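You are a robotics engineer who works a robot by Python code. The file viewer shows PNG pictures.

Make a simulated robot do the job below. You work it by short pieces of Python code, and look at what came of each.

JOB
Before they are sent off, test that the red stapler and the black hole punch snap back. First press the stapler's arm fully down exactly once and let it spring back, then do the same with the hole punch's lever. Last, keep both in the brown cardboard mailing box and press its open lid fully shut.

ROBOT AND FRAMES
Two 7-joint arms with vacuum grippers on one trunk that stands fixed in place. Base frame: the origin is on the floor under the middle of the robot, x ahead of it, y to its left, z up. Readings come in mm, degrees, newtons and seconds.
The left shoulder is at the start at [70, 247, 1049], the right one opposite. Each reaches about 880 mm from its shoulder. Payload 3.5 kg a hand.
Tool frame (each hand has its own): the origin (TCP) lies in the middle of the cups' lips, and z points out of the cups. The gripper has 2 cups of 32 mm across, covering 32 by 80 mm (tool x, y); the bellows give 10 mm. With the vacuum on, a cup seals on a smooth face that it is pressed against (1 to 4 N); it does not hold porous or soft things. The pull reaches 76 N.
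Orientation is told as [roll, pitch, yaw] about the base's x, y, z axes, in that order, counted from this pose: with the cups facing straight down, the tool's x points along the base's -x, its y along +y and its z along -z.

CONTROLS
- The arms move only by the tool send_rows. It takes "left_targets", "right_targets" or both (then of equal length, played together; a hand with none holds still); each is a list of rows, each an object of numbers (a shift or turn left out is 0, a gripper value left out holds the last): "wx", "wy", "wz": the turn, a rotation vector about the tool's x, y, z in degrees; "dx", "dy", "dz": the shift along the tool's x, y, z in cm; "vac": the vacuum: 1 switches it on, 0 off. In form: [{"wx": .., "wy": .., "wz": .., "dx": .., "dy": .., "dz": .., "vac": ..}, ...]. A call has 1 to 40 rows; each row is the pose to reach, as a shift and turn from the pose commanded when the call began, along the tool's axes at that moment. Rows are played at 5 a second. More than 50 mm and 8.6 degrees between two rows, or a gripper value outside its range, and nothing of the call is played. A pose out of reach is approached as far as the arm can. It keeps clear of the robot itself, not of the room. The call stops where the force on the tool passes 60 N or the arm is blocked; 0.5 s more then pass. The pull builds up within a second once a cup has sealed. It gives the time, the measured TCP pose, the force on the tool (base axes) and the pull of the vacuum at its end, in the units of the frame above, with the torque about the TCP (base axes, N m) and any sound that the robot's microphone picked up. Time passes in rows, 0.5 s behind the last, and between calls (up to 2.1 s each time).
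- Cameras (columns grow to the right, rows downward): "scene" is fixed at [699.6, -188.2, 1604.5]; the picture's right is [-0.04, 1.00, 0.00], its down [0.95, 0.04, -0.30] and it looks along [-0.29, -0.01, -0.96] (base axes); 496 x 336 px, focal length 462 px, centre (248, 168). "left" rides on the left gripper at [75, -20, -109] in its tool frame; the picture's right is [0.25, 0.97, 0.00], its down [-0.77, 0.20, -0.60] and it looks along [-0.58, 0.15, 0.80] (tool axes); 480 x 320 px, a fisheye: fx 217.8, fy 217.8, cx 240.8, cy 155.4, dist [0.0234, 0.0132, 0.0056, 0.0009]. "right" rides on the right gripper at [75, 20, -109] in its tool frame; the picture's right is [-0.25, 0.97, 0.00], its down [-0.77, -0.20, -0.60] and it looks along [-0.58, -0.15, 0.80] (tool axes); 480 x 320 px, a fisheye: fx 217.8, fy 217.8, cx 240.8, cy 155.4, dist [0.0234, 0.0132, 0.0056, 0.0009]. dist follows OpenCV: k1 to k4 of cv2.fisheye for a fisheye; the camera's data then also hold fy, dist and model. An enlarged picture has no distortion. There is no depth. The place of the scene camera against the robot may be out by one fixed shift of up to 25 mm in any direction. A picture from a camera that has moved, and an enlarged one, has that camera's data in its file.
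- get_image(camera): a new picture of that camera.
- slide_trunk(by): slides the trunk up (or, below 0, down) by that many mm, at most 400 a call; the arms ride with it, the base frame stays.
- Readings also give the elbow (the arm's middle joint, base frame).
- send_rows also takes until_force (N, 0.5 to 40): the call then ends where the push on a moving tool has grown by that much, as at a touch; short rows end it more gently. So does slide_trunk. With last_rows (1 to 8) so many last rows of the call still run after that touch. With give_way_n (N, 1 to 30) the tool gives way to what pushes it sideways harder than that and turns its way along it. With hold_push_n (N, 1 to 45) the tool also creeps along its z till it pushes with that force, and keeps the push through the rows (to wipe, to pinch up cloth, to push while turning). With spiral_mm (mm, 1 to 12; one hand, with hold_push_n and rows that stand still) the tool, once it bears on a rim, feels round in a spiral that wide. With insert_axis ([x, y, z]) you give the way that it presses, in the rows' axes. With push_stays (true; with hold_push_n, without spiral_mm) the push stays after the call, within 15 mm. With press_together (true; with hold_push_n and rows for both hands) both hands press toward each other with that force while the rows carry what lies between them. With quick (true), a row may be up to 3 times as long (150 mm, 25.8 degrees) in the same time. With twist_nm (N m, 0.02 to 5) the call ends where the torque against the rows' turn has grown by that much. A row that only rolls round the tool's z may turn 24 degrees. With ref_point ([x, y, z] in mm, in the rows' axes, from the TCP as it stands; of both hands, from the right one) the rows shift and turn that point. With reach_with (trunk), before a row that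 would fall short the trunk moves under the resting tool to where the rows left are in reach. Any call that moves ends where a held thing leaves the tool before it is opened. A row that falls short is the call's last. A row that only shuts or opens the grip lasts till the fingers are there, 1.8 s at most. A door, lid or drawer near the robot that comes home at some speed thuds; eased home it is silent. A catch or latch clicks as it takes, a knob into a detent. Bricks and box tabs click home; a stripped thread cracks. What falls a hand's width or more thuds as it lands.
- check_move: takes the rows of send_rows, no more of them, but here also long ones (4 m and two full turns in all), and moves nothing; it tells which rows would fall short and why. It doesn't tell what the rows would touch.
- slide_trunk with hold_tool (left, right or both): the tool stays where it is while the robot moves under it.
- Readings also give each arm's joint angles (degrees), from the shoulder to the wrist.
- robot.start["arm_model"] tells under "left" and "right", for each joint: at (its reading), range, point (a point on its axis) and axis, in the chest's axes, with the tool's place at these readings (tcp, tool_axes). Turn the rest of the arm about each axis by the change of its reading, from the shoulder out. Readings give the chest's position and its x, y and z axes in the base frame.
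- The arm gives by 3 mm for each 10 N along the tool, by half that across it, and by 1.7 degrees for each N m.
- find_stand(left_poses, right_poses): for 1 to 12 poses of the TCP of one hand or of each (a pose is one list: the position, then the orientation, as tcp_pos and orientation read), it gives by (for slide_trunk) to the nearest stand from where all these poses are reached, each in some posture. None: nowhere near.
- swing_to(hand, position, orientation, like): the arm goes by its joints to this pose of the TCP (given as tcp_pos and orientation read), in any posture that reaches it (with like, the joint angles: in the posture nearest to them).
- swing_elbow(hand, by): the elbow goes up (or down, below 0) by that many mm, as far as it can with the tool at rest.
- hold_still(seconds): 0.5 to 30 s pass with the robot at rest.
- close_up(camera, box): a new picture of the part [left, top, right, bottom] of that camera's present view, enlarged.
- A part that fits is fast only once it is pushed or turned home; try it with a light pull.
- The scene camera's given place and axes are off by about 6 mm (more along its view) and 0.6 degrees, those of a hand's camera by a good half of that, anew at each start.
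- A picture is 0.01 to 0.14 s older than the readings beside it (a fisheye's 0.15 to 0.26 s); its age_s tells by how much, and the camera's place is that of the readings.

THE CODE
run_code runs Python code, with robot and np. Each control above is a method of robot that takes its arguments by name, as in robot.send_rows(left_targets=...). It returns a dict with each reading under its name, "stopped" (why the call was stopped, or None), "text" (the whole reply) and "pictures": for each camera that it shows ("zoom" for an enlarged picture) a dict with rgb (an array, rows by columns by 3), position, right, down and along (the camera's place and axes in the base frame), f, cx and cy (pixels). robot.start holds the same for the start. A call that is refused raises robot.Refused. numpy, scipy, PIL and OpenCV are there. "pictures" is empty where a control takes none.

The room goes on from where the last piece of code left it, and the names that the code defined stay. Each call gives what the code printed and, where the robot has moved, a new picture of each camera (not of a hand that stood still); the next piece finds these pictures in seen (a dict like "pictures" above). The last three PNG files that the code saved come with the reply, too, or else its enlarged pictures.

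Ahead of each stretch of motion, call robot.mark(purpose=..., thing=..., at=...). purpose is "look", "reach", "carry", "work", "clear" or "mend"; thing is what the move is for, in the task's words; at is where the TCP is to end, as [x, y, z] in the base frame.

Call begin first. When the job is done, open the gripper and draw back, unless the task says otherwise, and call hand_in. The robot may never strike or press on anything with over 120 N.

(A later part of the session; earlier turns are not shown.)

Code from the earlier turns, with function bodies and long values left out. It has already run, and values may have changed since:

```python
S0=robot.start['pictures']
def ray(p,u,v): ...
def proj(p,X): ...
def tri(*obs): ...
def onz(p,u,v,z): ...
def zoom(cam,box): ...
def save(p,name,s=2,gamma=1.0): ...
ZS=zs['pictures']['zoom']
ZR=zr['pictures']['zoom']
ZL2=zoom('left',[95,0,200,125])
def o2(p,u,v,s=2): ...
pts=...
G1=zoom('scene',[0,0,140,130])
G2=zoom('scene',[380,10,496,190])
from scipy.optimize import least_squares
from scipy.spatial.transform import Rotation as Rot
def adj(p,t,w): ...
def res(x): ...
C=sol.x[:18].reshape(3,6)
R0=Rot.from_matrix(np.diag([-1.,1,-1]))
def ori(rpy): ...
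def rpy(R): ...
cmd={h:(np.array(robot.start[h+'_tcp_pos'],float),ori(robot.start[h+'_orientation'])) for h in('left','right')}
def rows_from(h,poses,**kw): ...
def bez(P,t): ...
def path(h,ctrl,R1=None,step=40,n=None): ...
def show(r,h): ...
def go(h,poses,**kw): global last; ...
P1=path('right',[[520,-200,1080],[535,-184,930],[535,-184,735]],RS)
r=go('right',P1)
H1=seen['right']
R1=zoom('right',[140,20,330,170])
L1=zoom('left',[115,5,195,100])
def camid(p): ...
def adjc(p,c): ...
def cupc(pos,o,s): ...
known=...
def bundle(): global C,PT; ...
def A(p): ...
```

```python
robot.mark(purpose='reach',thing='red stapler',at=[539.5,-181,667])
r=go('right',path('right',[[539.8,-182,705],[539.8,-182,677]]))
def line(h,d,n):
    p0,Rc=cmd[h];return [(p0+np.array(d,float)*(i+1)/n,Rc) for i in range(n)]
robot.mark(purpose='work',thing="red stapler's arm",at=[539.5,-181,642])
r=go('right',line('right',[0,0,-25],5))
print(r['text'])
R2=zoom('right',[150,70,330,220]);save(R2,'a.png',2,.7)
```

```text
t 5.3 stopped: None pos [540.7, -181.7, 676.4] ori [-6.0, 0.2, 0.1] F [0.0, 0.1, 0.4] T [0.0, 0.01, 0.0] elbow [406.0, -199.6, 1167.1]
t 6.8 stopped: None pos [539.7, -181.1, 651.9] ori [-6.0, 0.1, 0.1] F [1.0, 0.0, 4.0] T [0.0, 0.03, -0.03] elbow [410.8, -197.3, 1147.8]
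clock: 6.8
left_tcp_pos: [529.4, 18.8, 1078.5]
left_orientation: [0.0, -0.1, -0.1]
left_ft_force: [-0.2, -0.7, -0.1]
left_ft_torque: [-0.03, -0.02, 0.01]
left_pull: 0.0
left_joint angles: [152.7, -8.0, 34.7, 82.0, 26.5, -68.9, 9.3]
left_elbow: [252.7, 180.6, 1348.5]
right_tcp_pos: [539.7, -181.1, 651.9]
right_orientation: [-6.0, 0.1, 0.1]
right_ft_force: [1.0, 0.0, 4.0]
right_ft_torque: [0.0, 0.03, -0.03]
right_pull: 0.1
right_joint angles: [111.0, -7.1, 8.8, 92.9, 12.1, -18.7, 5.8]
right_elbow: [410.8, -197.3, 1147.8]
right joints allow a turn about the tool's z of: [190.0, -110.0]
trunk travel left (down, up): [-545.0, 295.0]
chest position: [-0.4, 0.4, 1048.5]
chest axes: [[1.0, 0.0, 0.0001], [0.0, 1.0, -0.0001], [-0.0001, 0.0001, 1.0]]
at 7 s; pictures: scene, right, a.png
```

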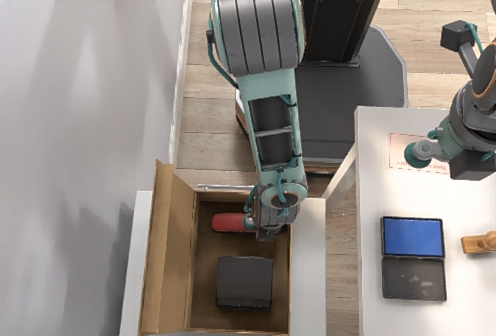

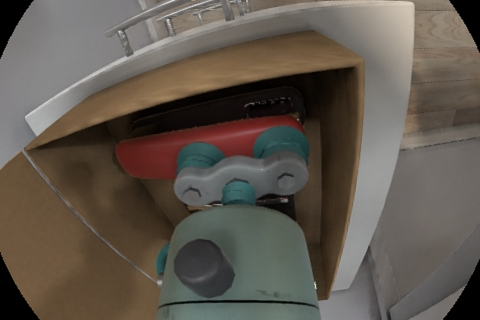

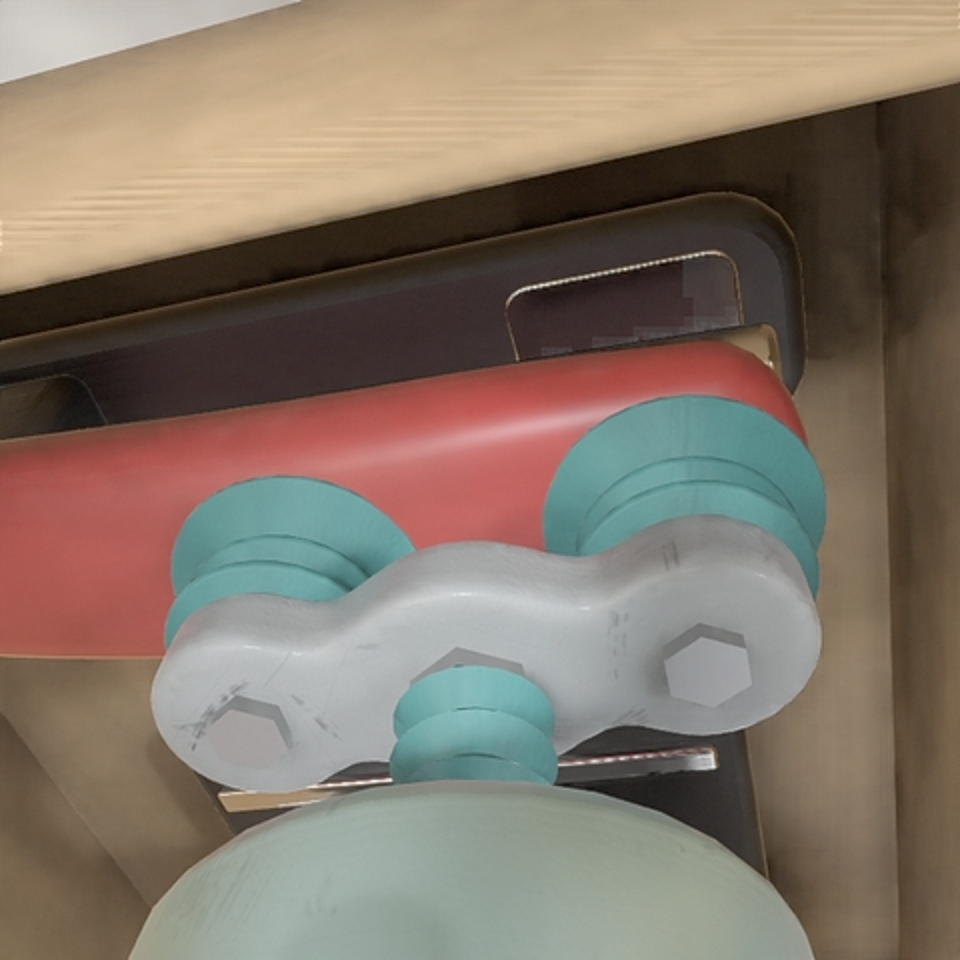

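```python
log=[(cmd['right'][0][2],r['right_tcp_pos'][2],r['right_ft_force'][2])]
def press_step(dz,dx=0,dy=0):
    r=go('right',line('right',[dx,dy,-dz],max(1,int(np.ceil(dz/4.5)))))
    log.append((cmd['right'][0][2],r['right_tcp_pos'][2],r['right_ft_force'][2]))
    for k in r:
        if 'sound' in k or 'heard' in k: print(k,r[k])
    return r
robot.mark(purpose='work',thing="red stapler's arm",at=[539.5,-181,630])
r=press_step(13)
if r['right_ft_force'][2]<30: r=press_step((48-r['right_ft_force'][2])/3.4)
print(log,[k for k in r if k not in robot.start])
R3=zoom('right',[110,70,330,220]);save(R3,'a.png',2,.7)
L2=zoom('left',[115,5,195,100]);save(L2,'b.png',2,.7)
```

```text
t 7.7 stopped: None pos [539.8, -179.4, 640.0] ori [-6.1, 0.1, 0.2] F [-0.9, 2.8, 6.1] T [-0.07, 0.01, -0.01] elbow [414.2, -194.4, 1139.3]
t 8.7 stopped: None pos [542.8, -178.9, 637.9] ori [-6.0, -0.4, 0.3] F [1.1, 7.7, 23.9] T [-0.14, 0.06, 0.02] elbow [416.4, -197.1, 1134.7]
heard thud
[(np.float64(652.0), 651.9, 4.0), (np.float64(639.0), 640.0, 6.1), (np.float64(626.6764705882352), 637.9, 23.9)] ["right joints allow a turn about the tool's z of", 'heard']
at 9 s; pictures: scene, right, a.png, b.png
```

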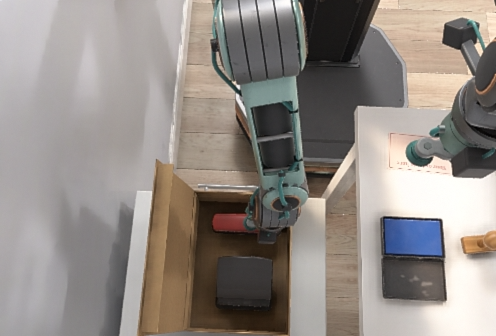

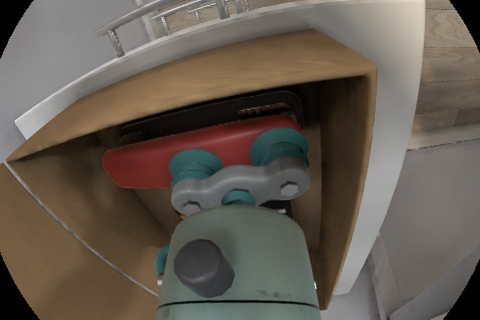

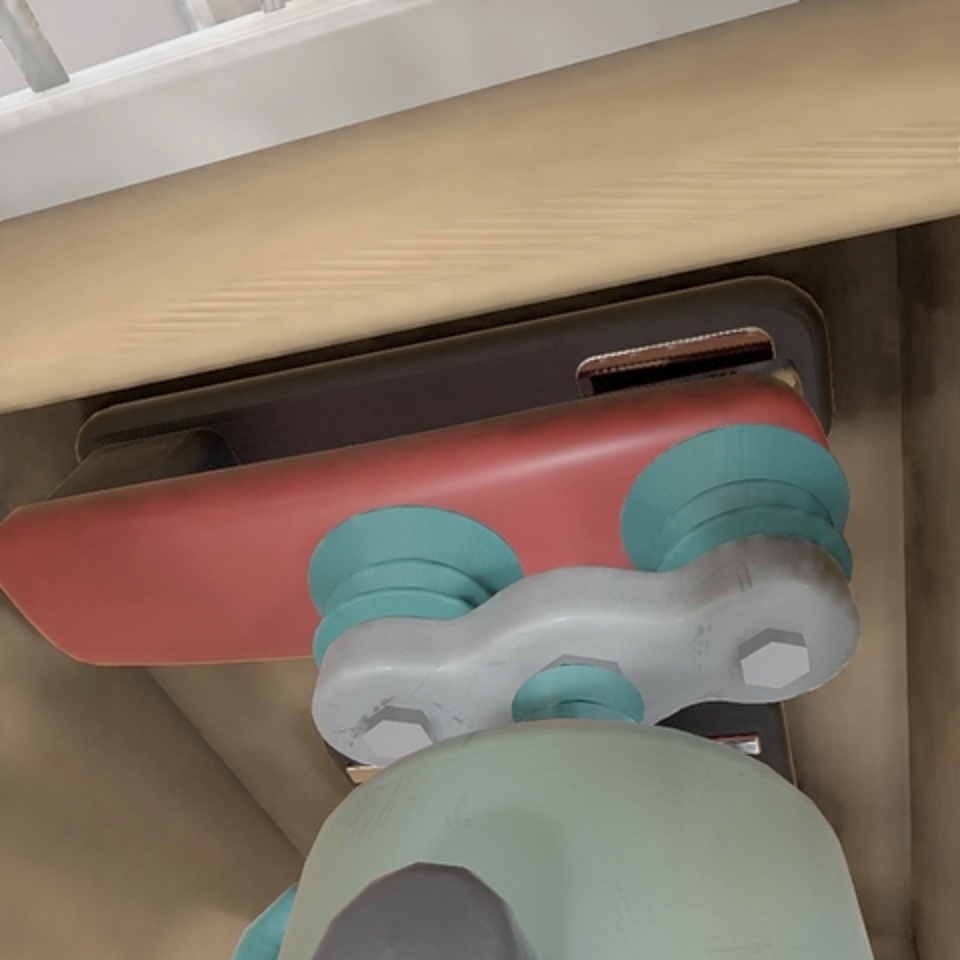

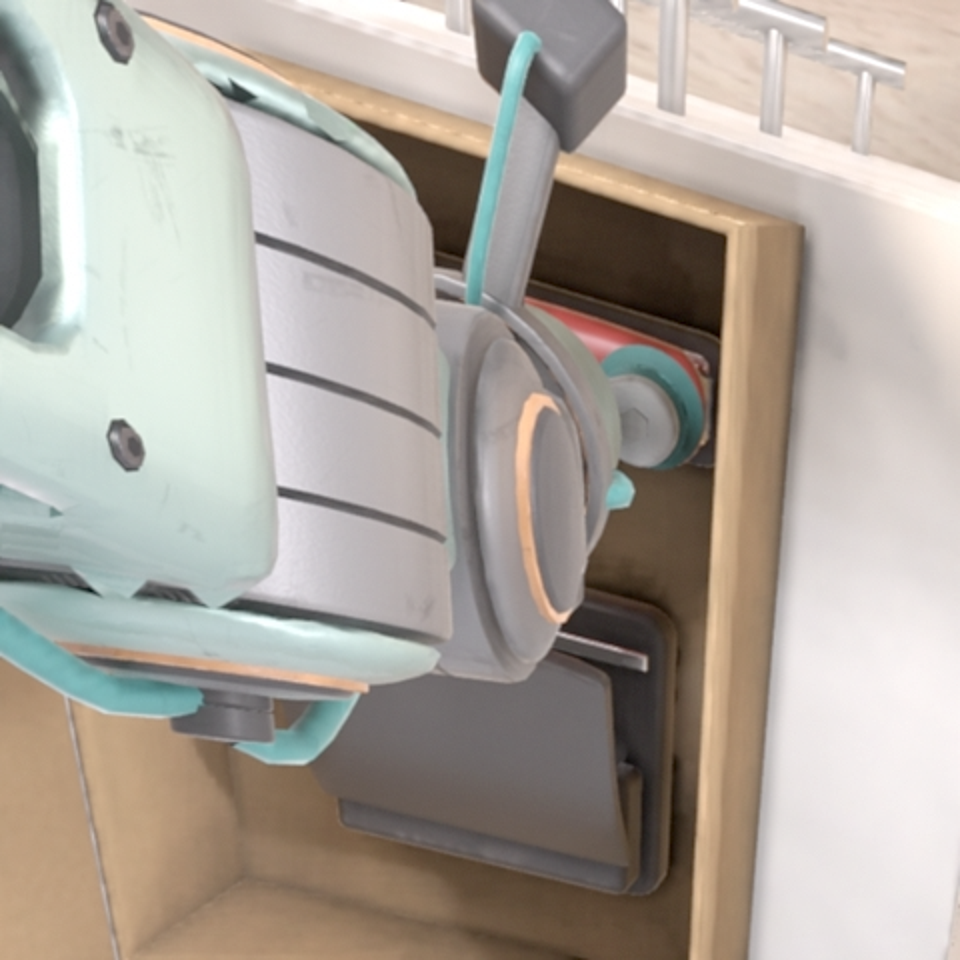

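```python
print(r['text'])
r=press_step(7)
print(r['text'])
R4=zoom('right',[110,70,330,220]);save(R4,'a.png',2,.7)
R5=zoom('right',[235,85,315,145]);save(R5,'b.png',2,.6)
```

```text
clock: 8.7
left_tcp_pos: [525.2, 18.8, 1079.2]
left_orientation: [-0.1, -0.2, -0.1]
left_ft_force: [0.1, -0.4, -0.5]
left_ft_torque: [-0.03, 0.02, 0.02]
left_pull: 0.0
left_joint angles: [152.7, -7.9, 34.7, 82.2, 26.5, -68.8, 9.3]
left_elbow: [252.0, 178.0, 1349.5]
right_tcp_pos: [542.8, -178.9, 637.9]
right_orientation: [-6.0, -0.4, 0.3]
right_ft_force: [1.1, 7.7, 23.9]
right_ft_torque: [-0.14, 0.06, 0.02]
right_pull: 0.0
right_joint angles: [108.4, -7.5, 8.4, 90.5, 12.2, -18.3, 5.7]
right_elbow: [416.4, -197.1, 1134.7]
right joints allow a turn about the tool's z of: [200.0, -190.0]
trunk travel left (down, up): [-545.0, 295.0]
chest position: [-2.6, 0.9, 1048.1]
chest axes: [[1.0, 0.0003, 0.0019], [-0.0003, 1.0, -0.0014], [-0.0019, 0.0014, 1.0]]
heard: thud
t 9.4 stopped: None pos [543.0, -179.2, 637.5] ori [-6.1, -0.6, 0.2] F [0.0, 4.4, 40.8] T [0.01, 0.04, 0.27] elbow [415.6, -192.4, 1126.8]
clock: 9.4
left_tcp_pos: [524.9, 19.0, 1079.7]
left_orientation: [-0.2, -0.3, -0.1]
left_ft_force: [0.3, 0.2, -0.2]
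left_ft_torque: [0.01, 0.02, -0.02]
left_pull: 0.0
left_joint angles: [152.7, -7.9, 34.7, 82.2, 26.5, -68.8, 9.3]
left_elbow: [252.0, 178.0, 1349.5]
right_tcp_pos: [543.0, -179.2, 637.5]
right_orientation: [-6.1, -0.6, 0.2]
right_ft_force: [0.0, 4.4, 40.8]
right_ft_torque: [0.01, 0.04, 0.27]
right_pull: 0.0
right_joint angles: [108.1, -7.5, 8.4, 90.2, 12.3, -18.1, 5.8]
right_elbow: [415.6, -192.4, 1126.8]
right joints allow a turn about the tool's z of: [200.0, -190.0]
trunk travel left (down, up): [-545.0, 295.0]
chest position: [-3.6, 0.8, 1048.8]
chest axes: [[1.0, -0.0002, 0.0038], [0.0002, 1.0, -0.0016], [-0.0038, 0.0016, 1.0]]
at 9 s; pictures: scene, a.png, b.png
```

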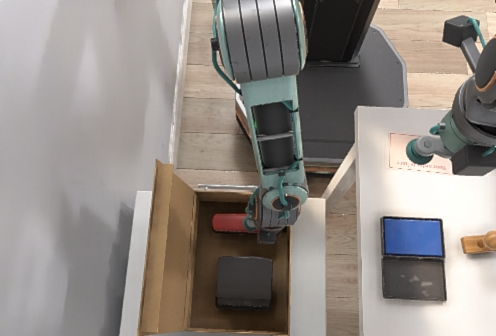

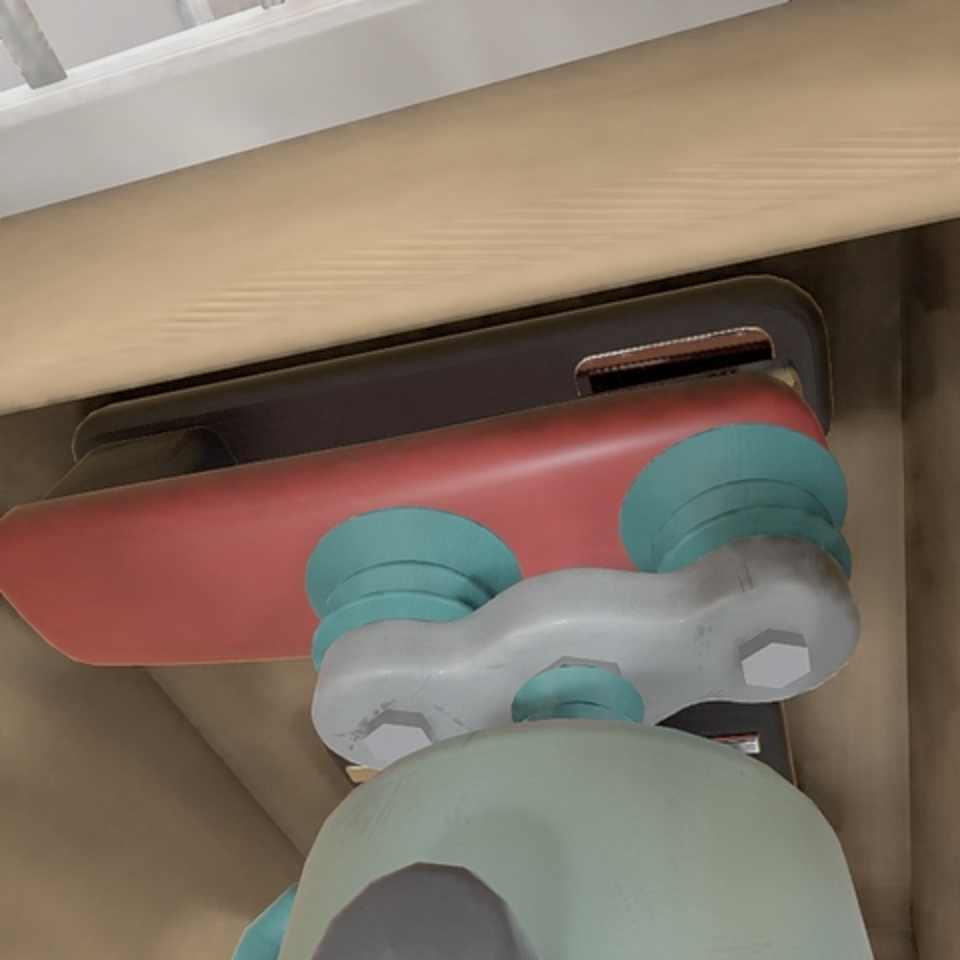

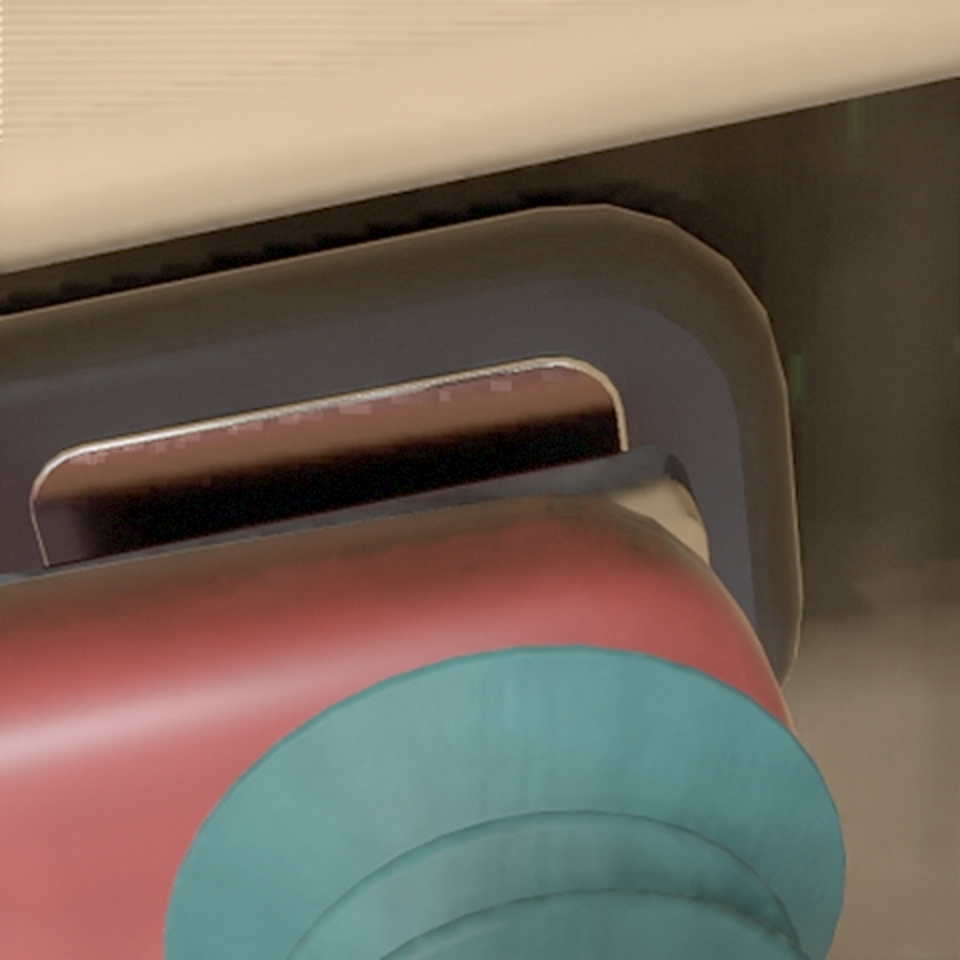

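```python
def onplane(p,u,v,ax,val):
    o,d=ray(p,u,v);return (o+d*(val-o[ax])/d[ax]).round(1)
def oa(p,u,v,s=2): return o2(A(p),u,v,s)
print('anvil corner',onplane(*oa(R5,590,366),2,614),onplane(*oa(R2,730,256),2,614),onplane(*oa(R1,708,423),2,614))
for x in(529,530,531,532):
  print('mag corner',onplane(*oa(R5,665,447),0,x),onplane(*oa(R2,768,323),0,x),onplane(*oa(R1,728,470),0,x))
print('arm near edge now',[onplane(*oa(R4,u,v),0,523) for u,v in[(20,508),(300,455),(500,418),(740,377)]])
print('arm near edge before',[onplane(*oa(R1,u,v),0,523) for u,v in[(175,554),(350,523),(520,492),(690,470)]])
print('bolts',onplane(*oa(R4,397,735),0,542),onplane(*oa(R4,775,662),0,542))
```

```text
anvil corner [ 529.  -145.3  614. ] [ 530.8 -143.2  614. ] [ 528.6 -143.5  614. ]
mag corner [ 529.  -142.2  624.9] [ 529.  -140.7  639.1] [ 529.  -141.7  646.2]
mag corner [ 530.  -142.1  623. ] [ 530.  -140.6  637.2] [ 530.  -141.5  643.4]
mag corner [ 531.  -142.   621.1] [ 531.  -140.4  635.3] [ 531.  -141.4  640.7]
mag corner [ 532.  -142.   619.2] [ 532.  -140.3  633.5] [ 532.  -141.3  637.9]
arm near edge now [array([ 523. , -272. ,  640.7]), array([ 523. , -218.2,  639.5]), array([ 523. , -184.7,  639. ]), array([ 523. , -149.3,  639.4])]
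arm near edge before [array([ 523. , -272.1,  640.2]), array([ 523. , -224.7,  645.6]), array([ 523. , -184.6,  649.7]), array([ 523. , -149.4,  658.4])]
bolts [ 542.  -197.   680.8] [ 542.  -149.5  674.8]
at 9 s; pictures: none, as the robot has not moved
```

```python
robot.mark(purpose='clear',thing='red stapler',at=[540,-182,680])
r=go('right',path('right',[[540.5,-182,680]],n=6))
robot.mark(purpose='reach',thing="black hole punch's lever",at=[630,-209,688])
r=go('right',path('right',[[541,-182,715],[630,-209.5,725],[630,-209.5,688]],R0,n=7))
print(r.get('heard'))
R6=zoom('right',[140,0,340,200]);save(R6,'a.png',2,.7)
L3=zoom('left',[115,5,195,100]);save(L3,'b.png',2,.7)
```

```text
t 11.0 stopped: None pos [541.7, -181.9, 680.5] ori [-6.2, -0.1, -0.1] F [-0.1, -0.1, -0.4] T [-0.02, -0.02, 0.01] elbow [401.5, -199.6, 1170.5]
t 12.8 stopped: None pos [629.4, -209.4, 687.1] ori [0.0, 0.0, 0.1] F [-0.7, -0.6, 0.9] T [0.01, 0.02, 0.01] elbow [418.4, -236.7, 1135.7]
None
at 13 s; pictures: scene, right, left, a.png, b.png
```

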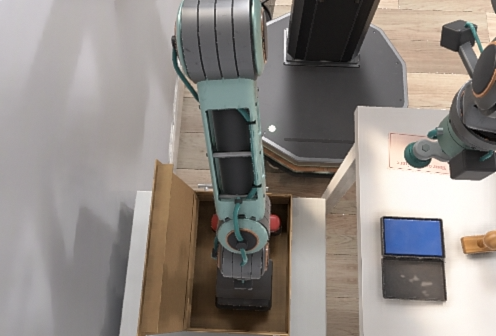

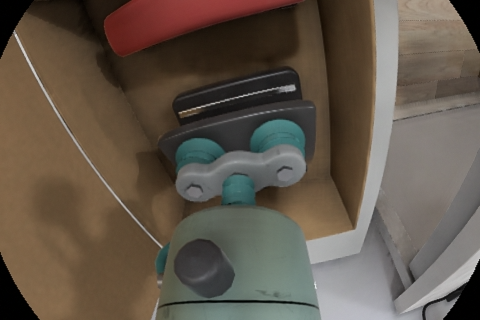

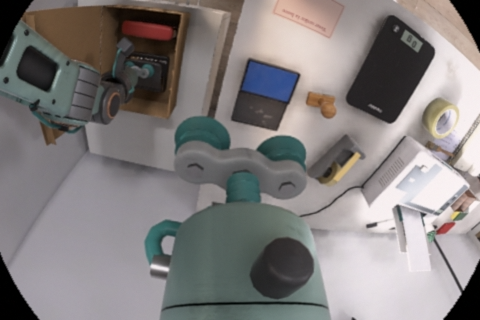

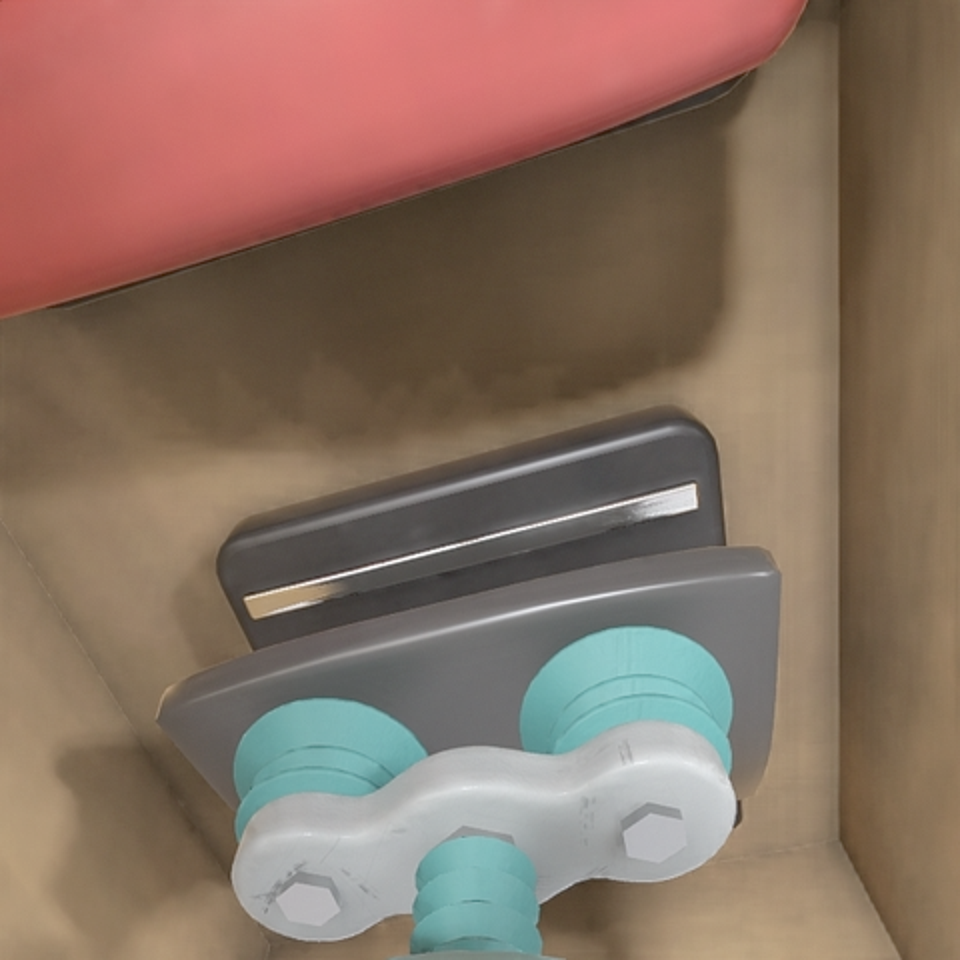

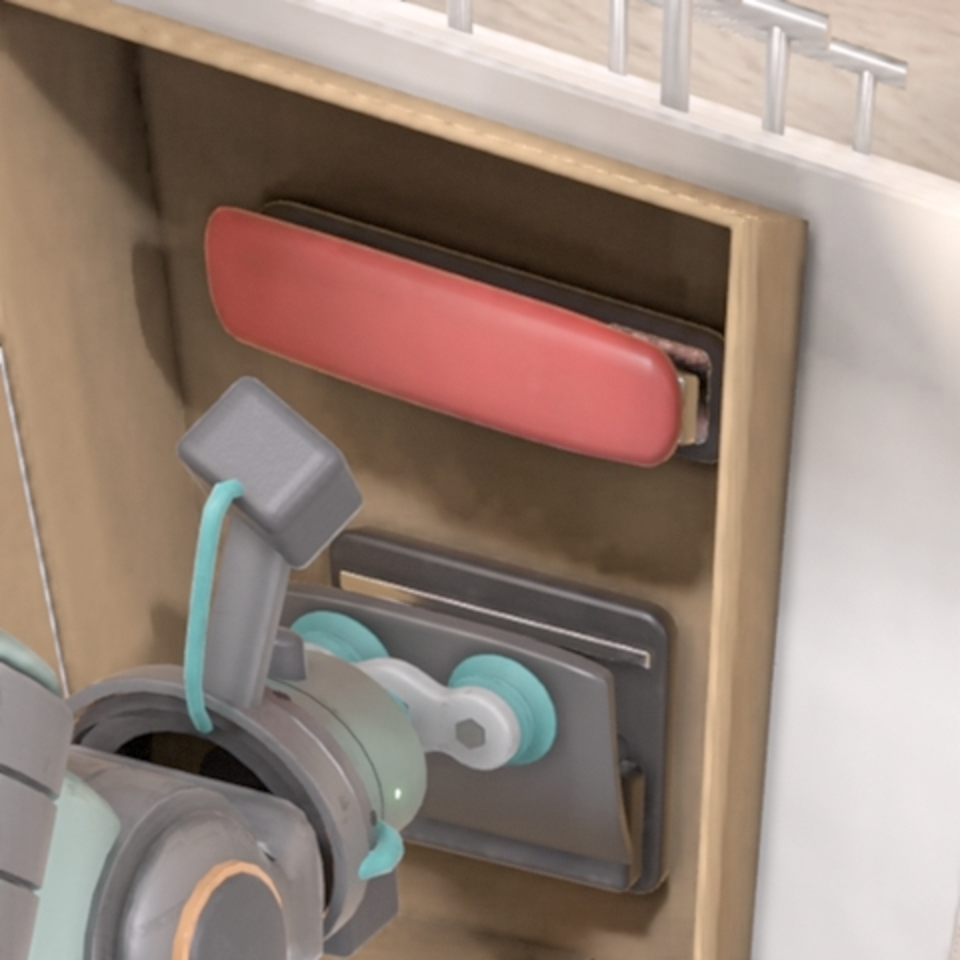

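```python
print(tri(oa(R6,778,572),oa(L3,612,678),oa(ZR,547,579)),tri(oa(R6,157,720),oa(ZL2,396,546),oa(ZR,318,636)))
robot.mark(purpose='work',thing="black hole punch's lever",at=[625,-209,638])
log=[]
r=press_step(34,dx=-3)
for i in range(4):
    F=r['right_ft_force'][2]
    if F>30 or r['stopped']: break
    dz=min(14,(44-F)/2.7)
    z0=r['right_tcp_pos'][2]
    r=press_step(dz,dx=-2 if z0>640 else 0)
    if z0-r['right_tcp_pos'][2]<1.5: break
print(log)
R7=zoom('right',[130,30,350,220]);save(R7,'a.png',2,.7)
L4=zoom('left',[115,5,195,100]);save(L4,'b.png',2,.7)
```

```text
(array([ 617.1, -156. ,  677.5]), array([0.9, 0.1, 1. ])) (array([ 617.8, -261.9,  676.3]), array([1.2, 0.3, 1.4]))
t 14.8 stopped: None pos [626.1, -210.0, 656.5] ori [0.0, -0.2, -0.1] F [-1.5, 0.7, 8.0] T [-0.01, -0.03, 0.01] elbow [423.8, -239.2, 1108.4]
t 15.6 stopped: None pos [621.7, -209.9, 646.7] ori [0.0, -0.5, -0.1] F [-8.5, -0.6, 17.2] T [0.03, -0.24, -0.04] elbow [424.0, -235.1, 1103.3]
heard thud
t 16.4 stopped: None pos [622.5, -208.9, 646.3] ori [0.0, -1.1, -0.1] F [-9.1, -1.8, 33.0] T [0.07, -0.21, -0.04] elbow [427.5, -237.0, 1103.0]
[(np.float64(654.0), 656.5, 8.0), (np.float64(640.6666666666666), 646.7, 17.2), (np.float64(630.7407407407406), 646.3, 33.0)]
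at 16 s; pictures: scene, right, left, a.png, b.png
```

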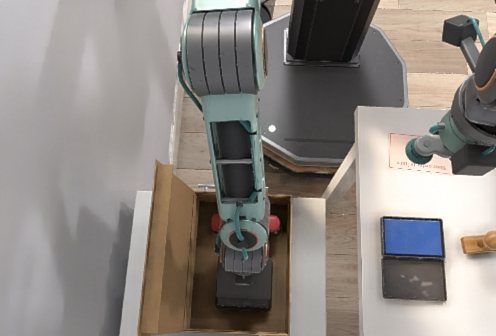

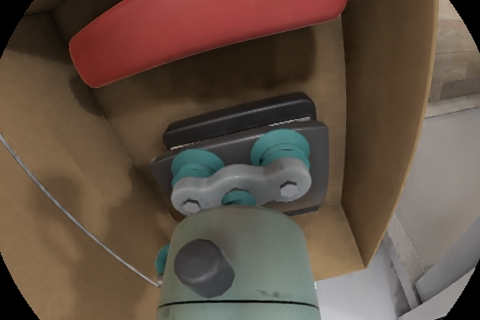

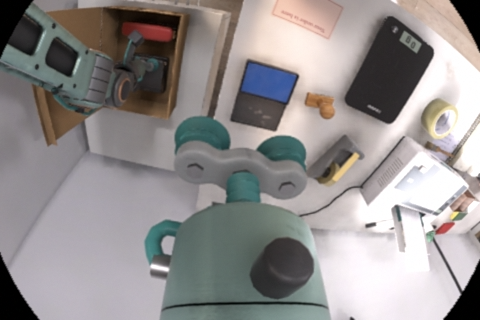

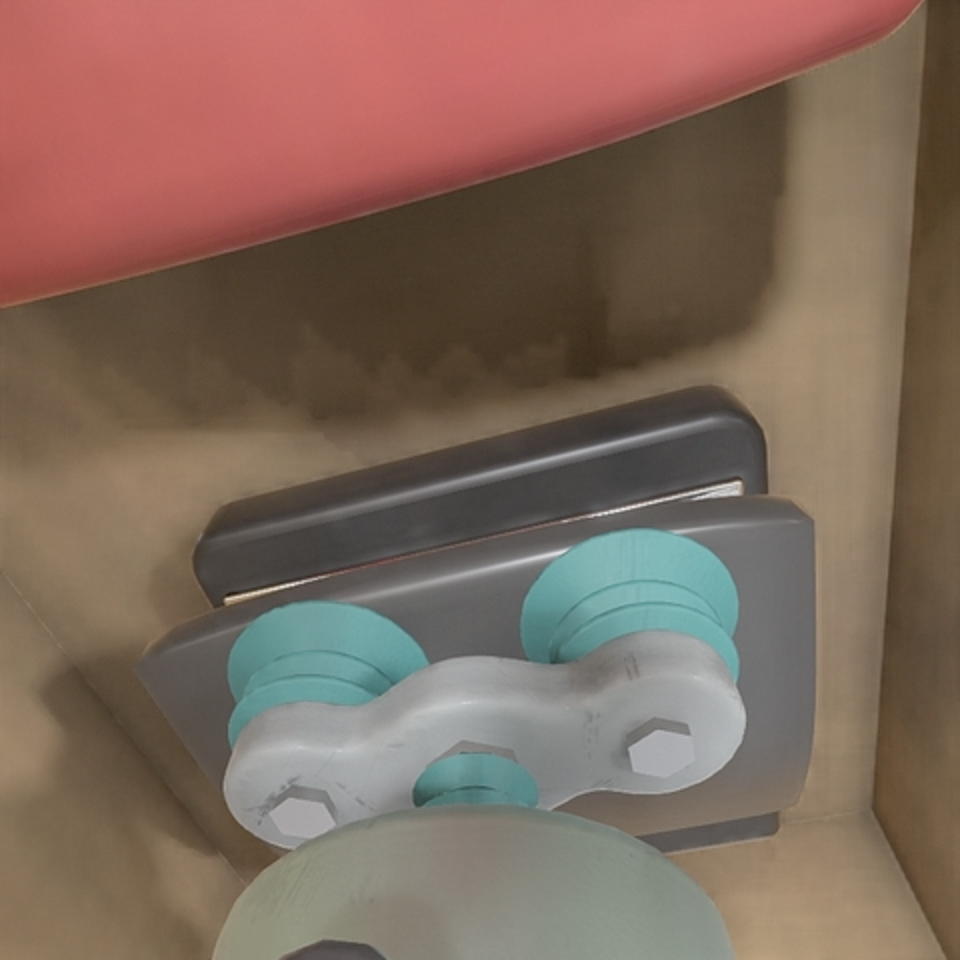

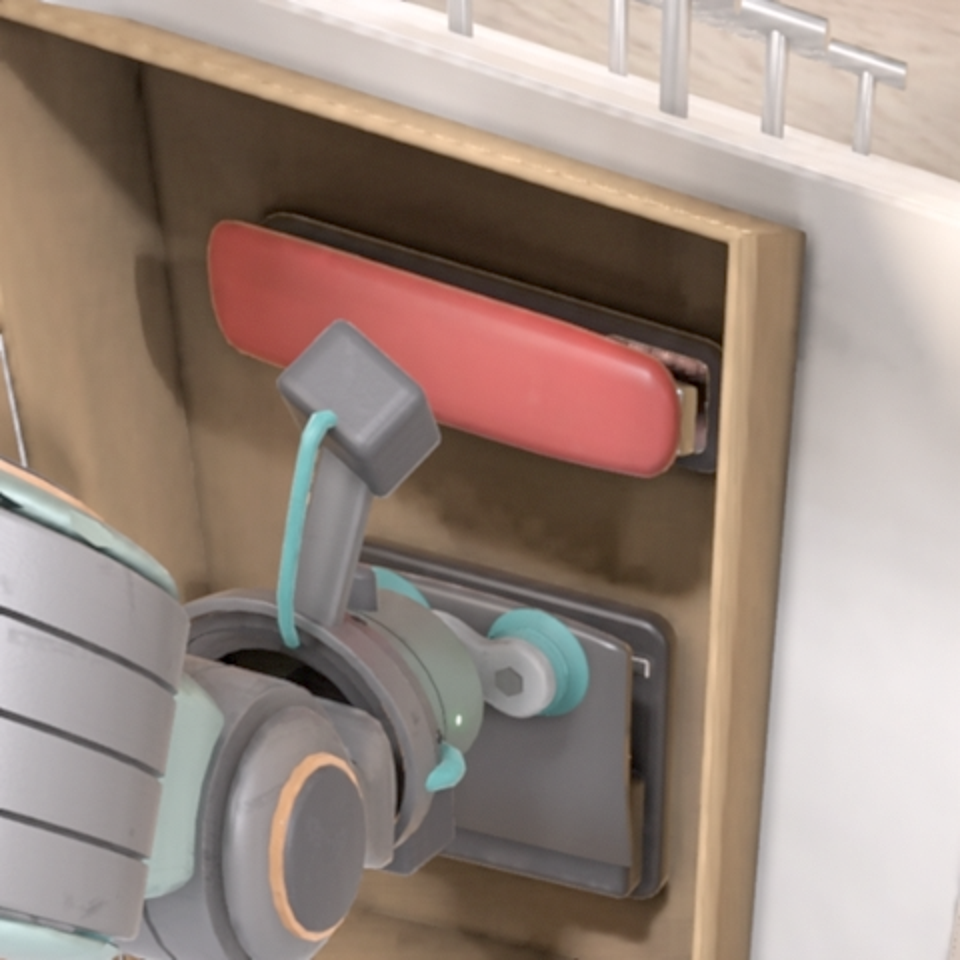

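```python
robot.mark(purpose='clear',thing='black hole punch',at=[629,-209.5,695])
r=go('right',path('right',[[625,-209.5,660],[629,-209.5,695]],n=6))
P2=path('right',[[629,-209.5,900],[624,-230,1000],[620,-415,990],[620,-410,930],[620,-408,866]],R0)
Q=np.array([p for p,_ in P2]);print(Q.round())
def clr(p,e): # distance of lid edge point e(y,z) from the cups' outline
    return np.hypot(max(0,abs(p[1]-e[0])-40),max(0,p[2]-e[1]))
Qf=[p for p,_ in path('right',[[629,-209.5,900],[624,-230,1000],[620,-415,990],[620,-410,930],[620,-408,866]],R0,n=200)]
c=[min(clr(p,e) for p in Qf) for e in[(-328,900),(-357,890)]];print(c)
HY,HZ=-319.,687.
def lidpose(a,rad=182):
    a=np.radians(a)
    return (np.array([620,HY+rad*np.cos(a)-3*np.sin(a)-40,HZ+rad*np.sin(a)+3*np.cos(a)]),R0)
ck=robot.check_move(right_targets=rows_from('right',P2+[lidpose(a) for a in range(100,-11,-10)]))['text'];print(ck)
if min(c)>8 and 'every row' in ck:
    robot.mark(purpose='reach',thing="mailing box's lid",at=[620,-408,866])
    r=go('right',P2)
    L5=zoom('left',[115,5,195,100]);save(L5,'a.png',2,.7)
    S5=zoom('scene',[60,130,340,336]);save(S5,'b.png',2,.8)
```

```text
t 17.9 stopped: None pos [627.7, -211.5, 696.4] ori [0.1, -0.1, -0.1] F [-0.6, 0.4, 0.7] T [-0.01, 0.01, 0.0] elbow [414.3, -241.1, 1141.6]
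[[ 629. -210.  699.]
 [ 629. -210.  711.]
 [ 629. -210.  729.]
 [ 629. -211.  753.]
 [ 629. -212.  782.]
 [ 628. -216.  814.]
 [ 628. -223.  849.]
 [ 627. -235.  884.]
 [ 626. -255.  917.]
 [ 624. -283.  942.]
 [ 623. -317.  957.]
 [ 622. -352.  957.]
 [ 621. -382.  945.]
 [ 620. -401.  923.]
 [ 620. -407.  900.]
 [ 620. -408.  882.]
 [ 620. -408.  870.]
 [ 620. -408.  866.]]
[np.float64(36.03099163106533), np.float64(11.0)]
every row is in reach
t 21.9 stopped: None pos [620.0, -408.4, 866.5] ori [0.1, -0.1, -0.1] F [-0.6, -0.1, -0.4] T [-0.03, 0.0, -0.03] elbow [355.9, -334.0, 1250.7]
at 22 s; pictures: scene, right, left, a.png, b.png
```

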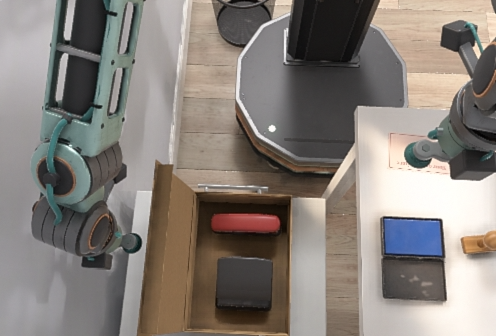

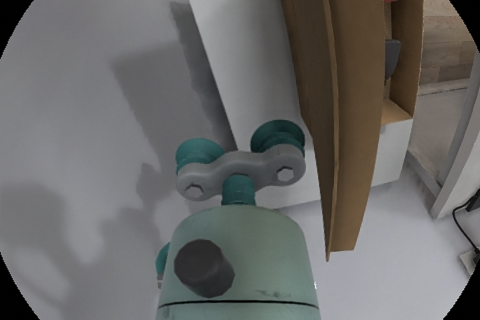

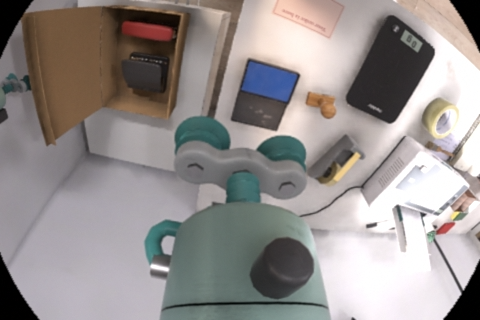

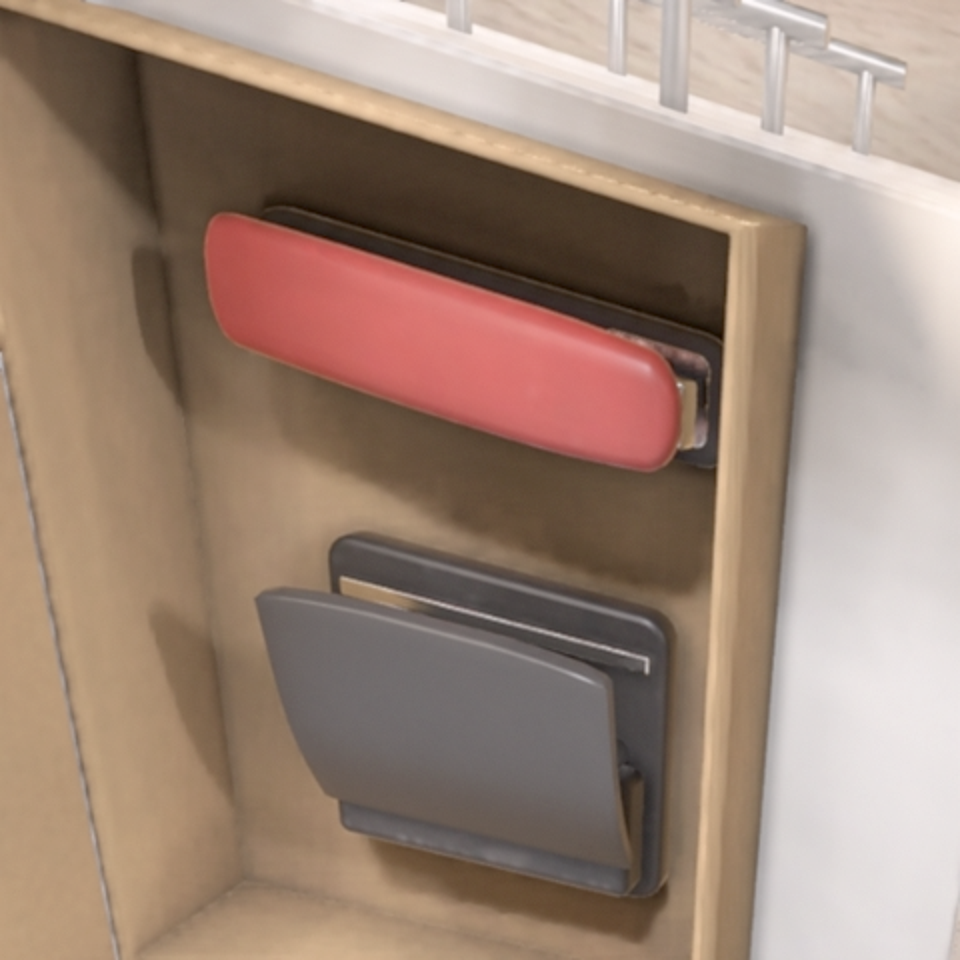

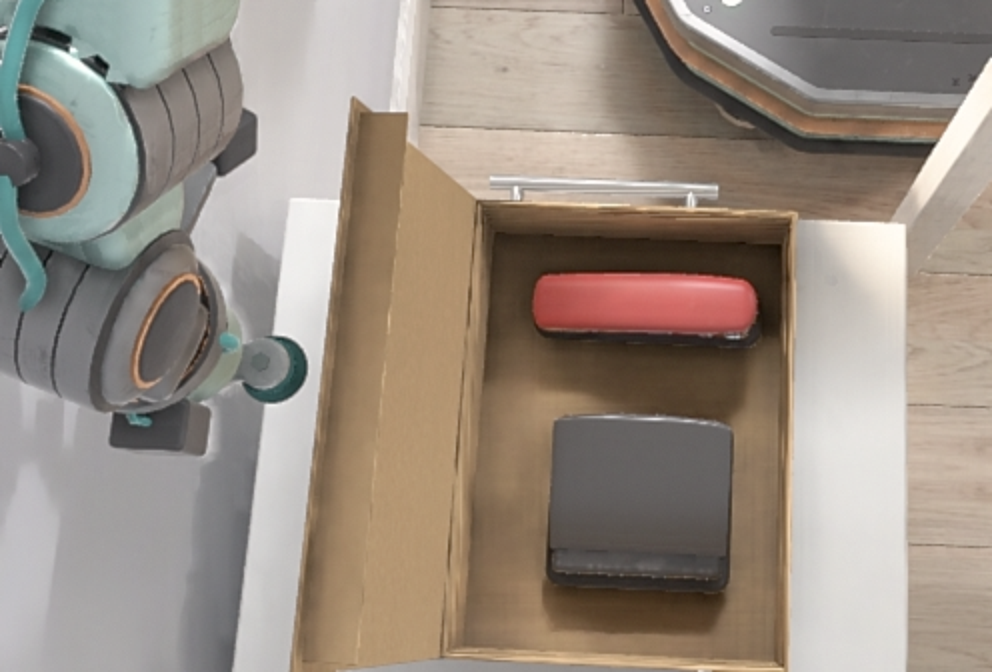

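```python
n=20;u=np.arange(1,n+1)/n;u=3*u**2-2*u**3
P3=[lidpose(104.5+(13-104.5)*x,185) for x in u]
print(P3[0][0],P3[-1][0])
robot.mark(purpose='work',thing="mailing box's lid",at=[float(v) for v in P3[-1][0].round()])
r=go('right',P3);print(r.get('heard'))
L6=zoom('left',[85,0,205,135]);save(L6,'a.png',2,.7)
S6=zoom('scene',[120,150,340,336]);save(S6,'b.png',2,.8)
```

```text
[ 620.         -406.15646883  865.91413429] [ 620.         -179.41639118  731.53905525]
t 26.2 stopped: None pos [620.7, -179.1, 731.9] ori [0.1, 0.0, -0.1] F [-0.6, -0.8, -0.9] T [0.04, 0.0, 0.01] elbow [404.1, -223.0, 1170.5]
None
at 26 s; pictures: scene, right, a.png, b.png
```

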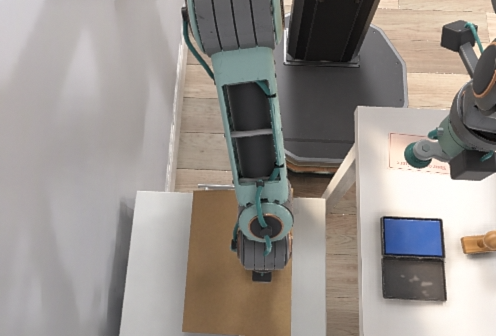

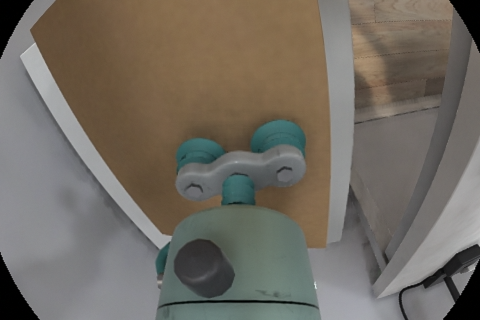

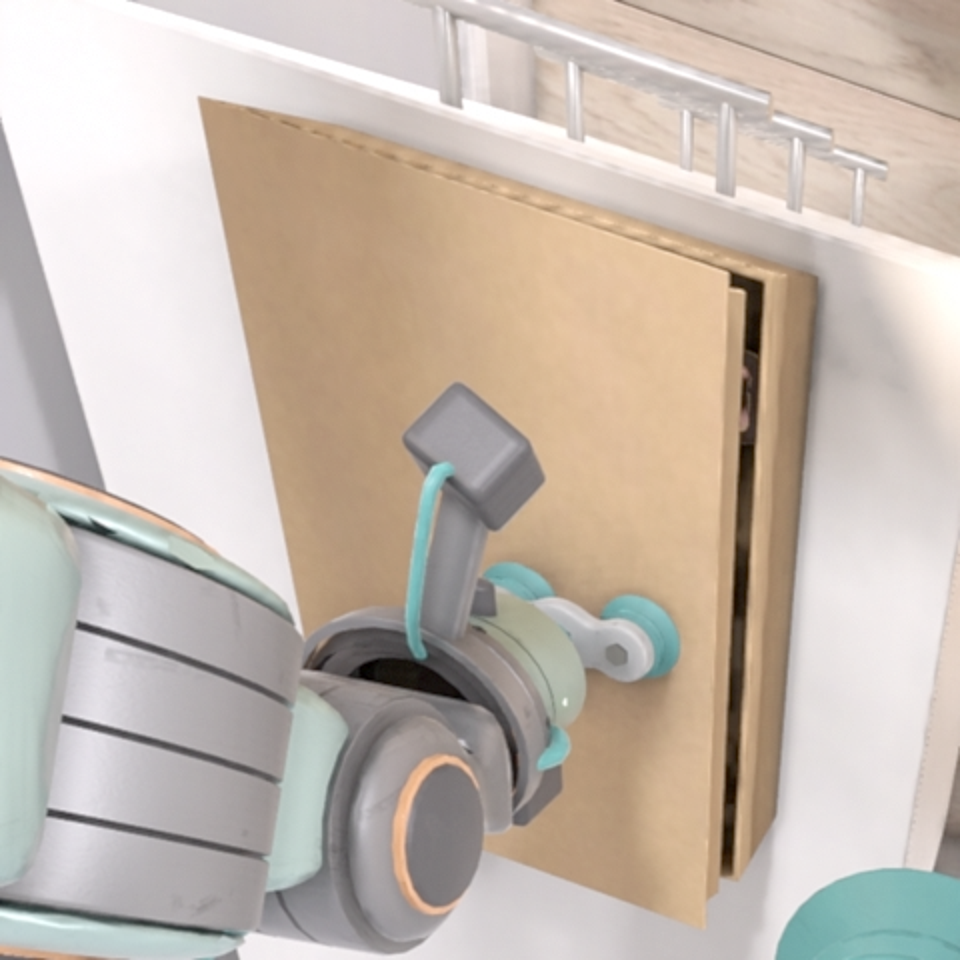

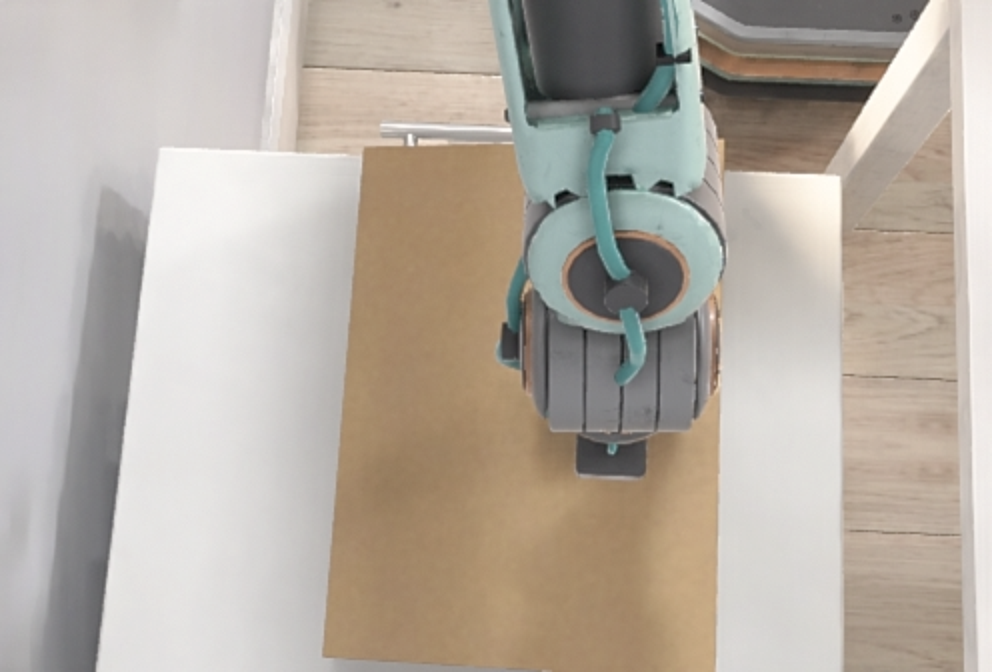

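```python
print(tri(oa(L6,729,270),oa(S6,724,140)))
robot.mark(purpose='work',thing="mailing box's lid",at=[620,-173,679])
r=go('right',path('right',[[620,-173,715],[620,-173,675]],n=10));print(r.get('heard'))
L7=zoom('left',[85,0,205,135]);save(L7,'a.png',2,.7)
S7=zoom('scene',[120,150,340,336]);save(S7,'b.png',2,.8)
```

```text
(array([ 486.9, -122.4,  737.8]), array([0., 0.]))
t 28.6 stopped: None pos [620.6, -172.7, 677.2] ori [0.1, -0.2, -0.1] F [-1.4, -1.0, 7.9] T [0.03, -0.04, -0.03] elbow [419.6, -216.5, 1127.9]
click
at 29 s; pictures: scene, right, a.png, b.png
```

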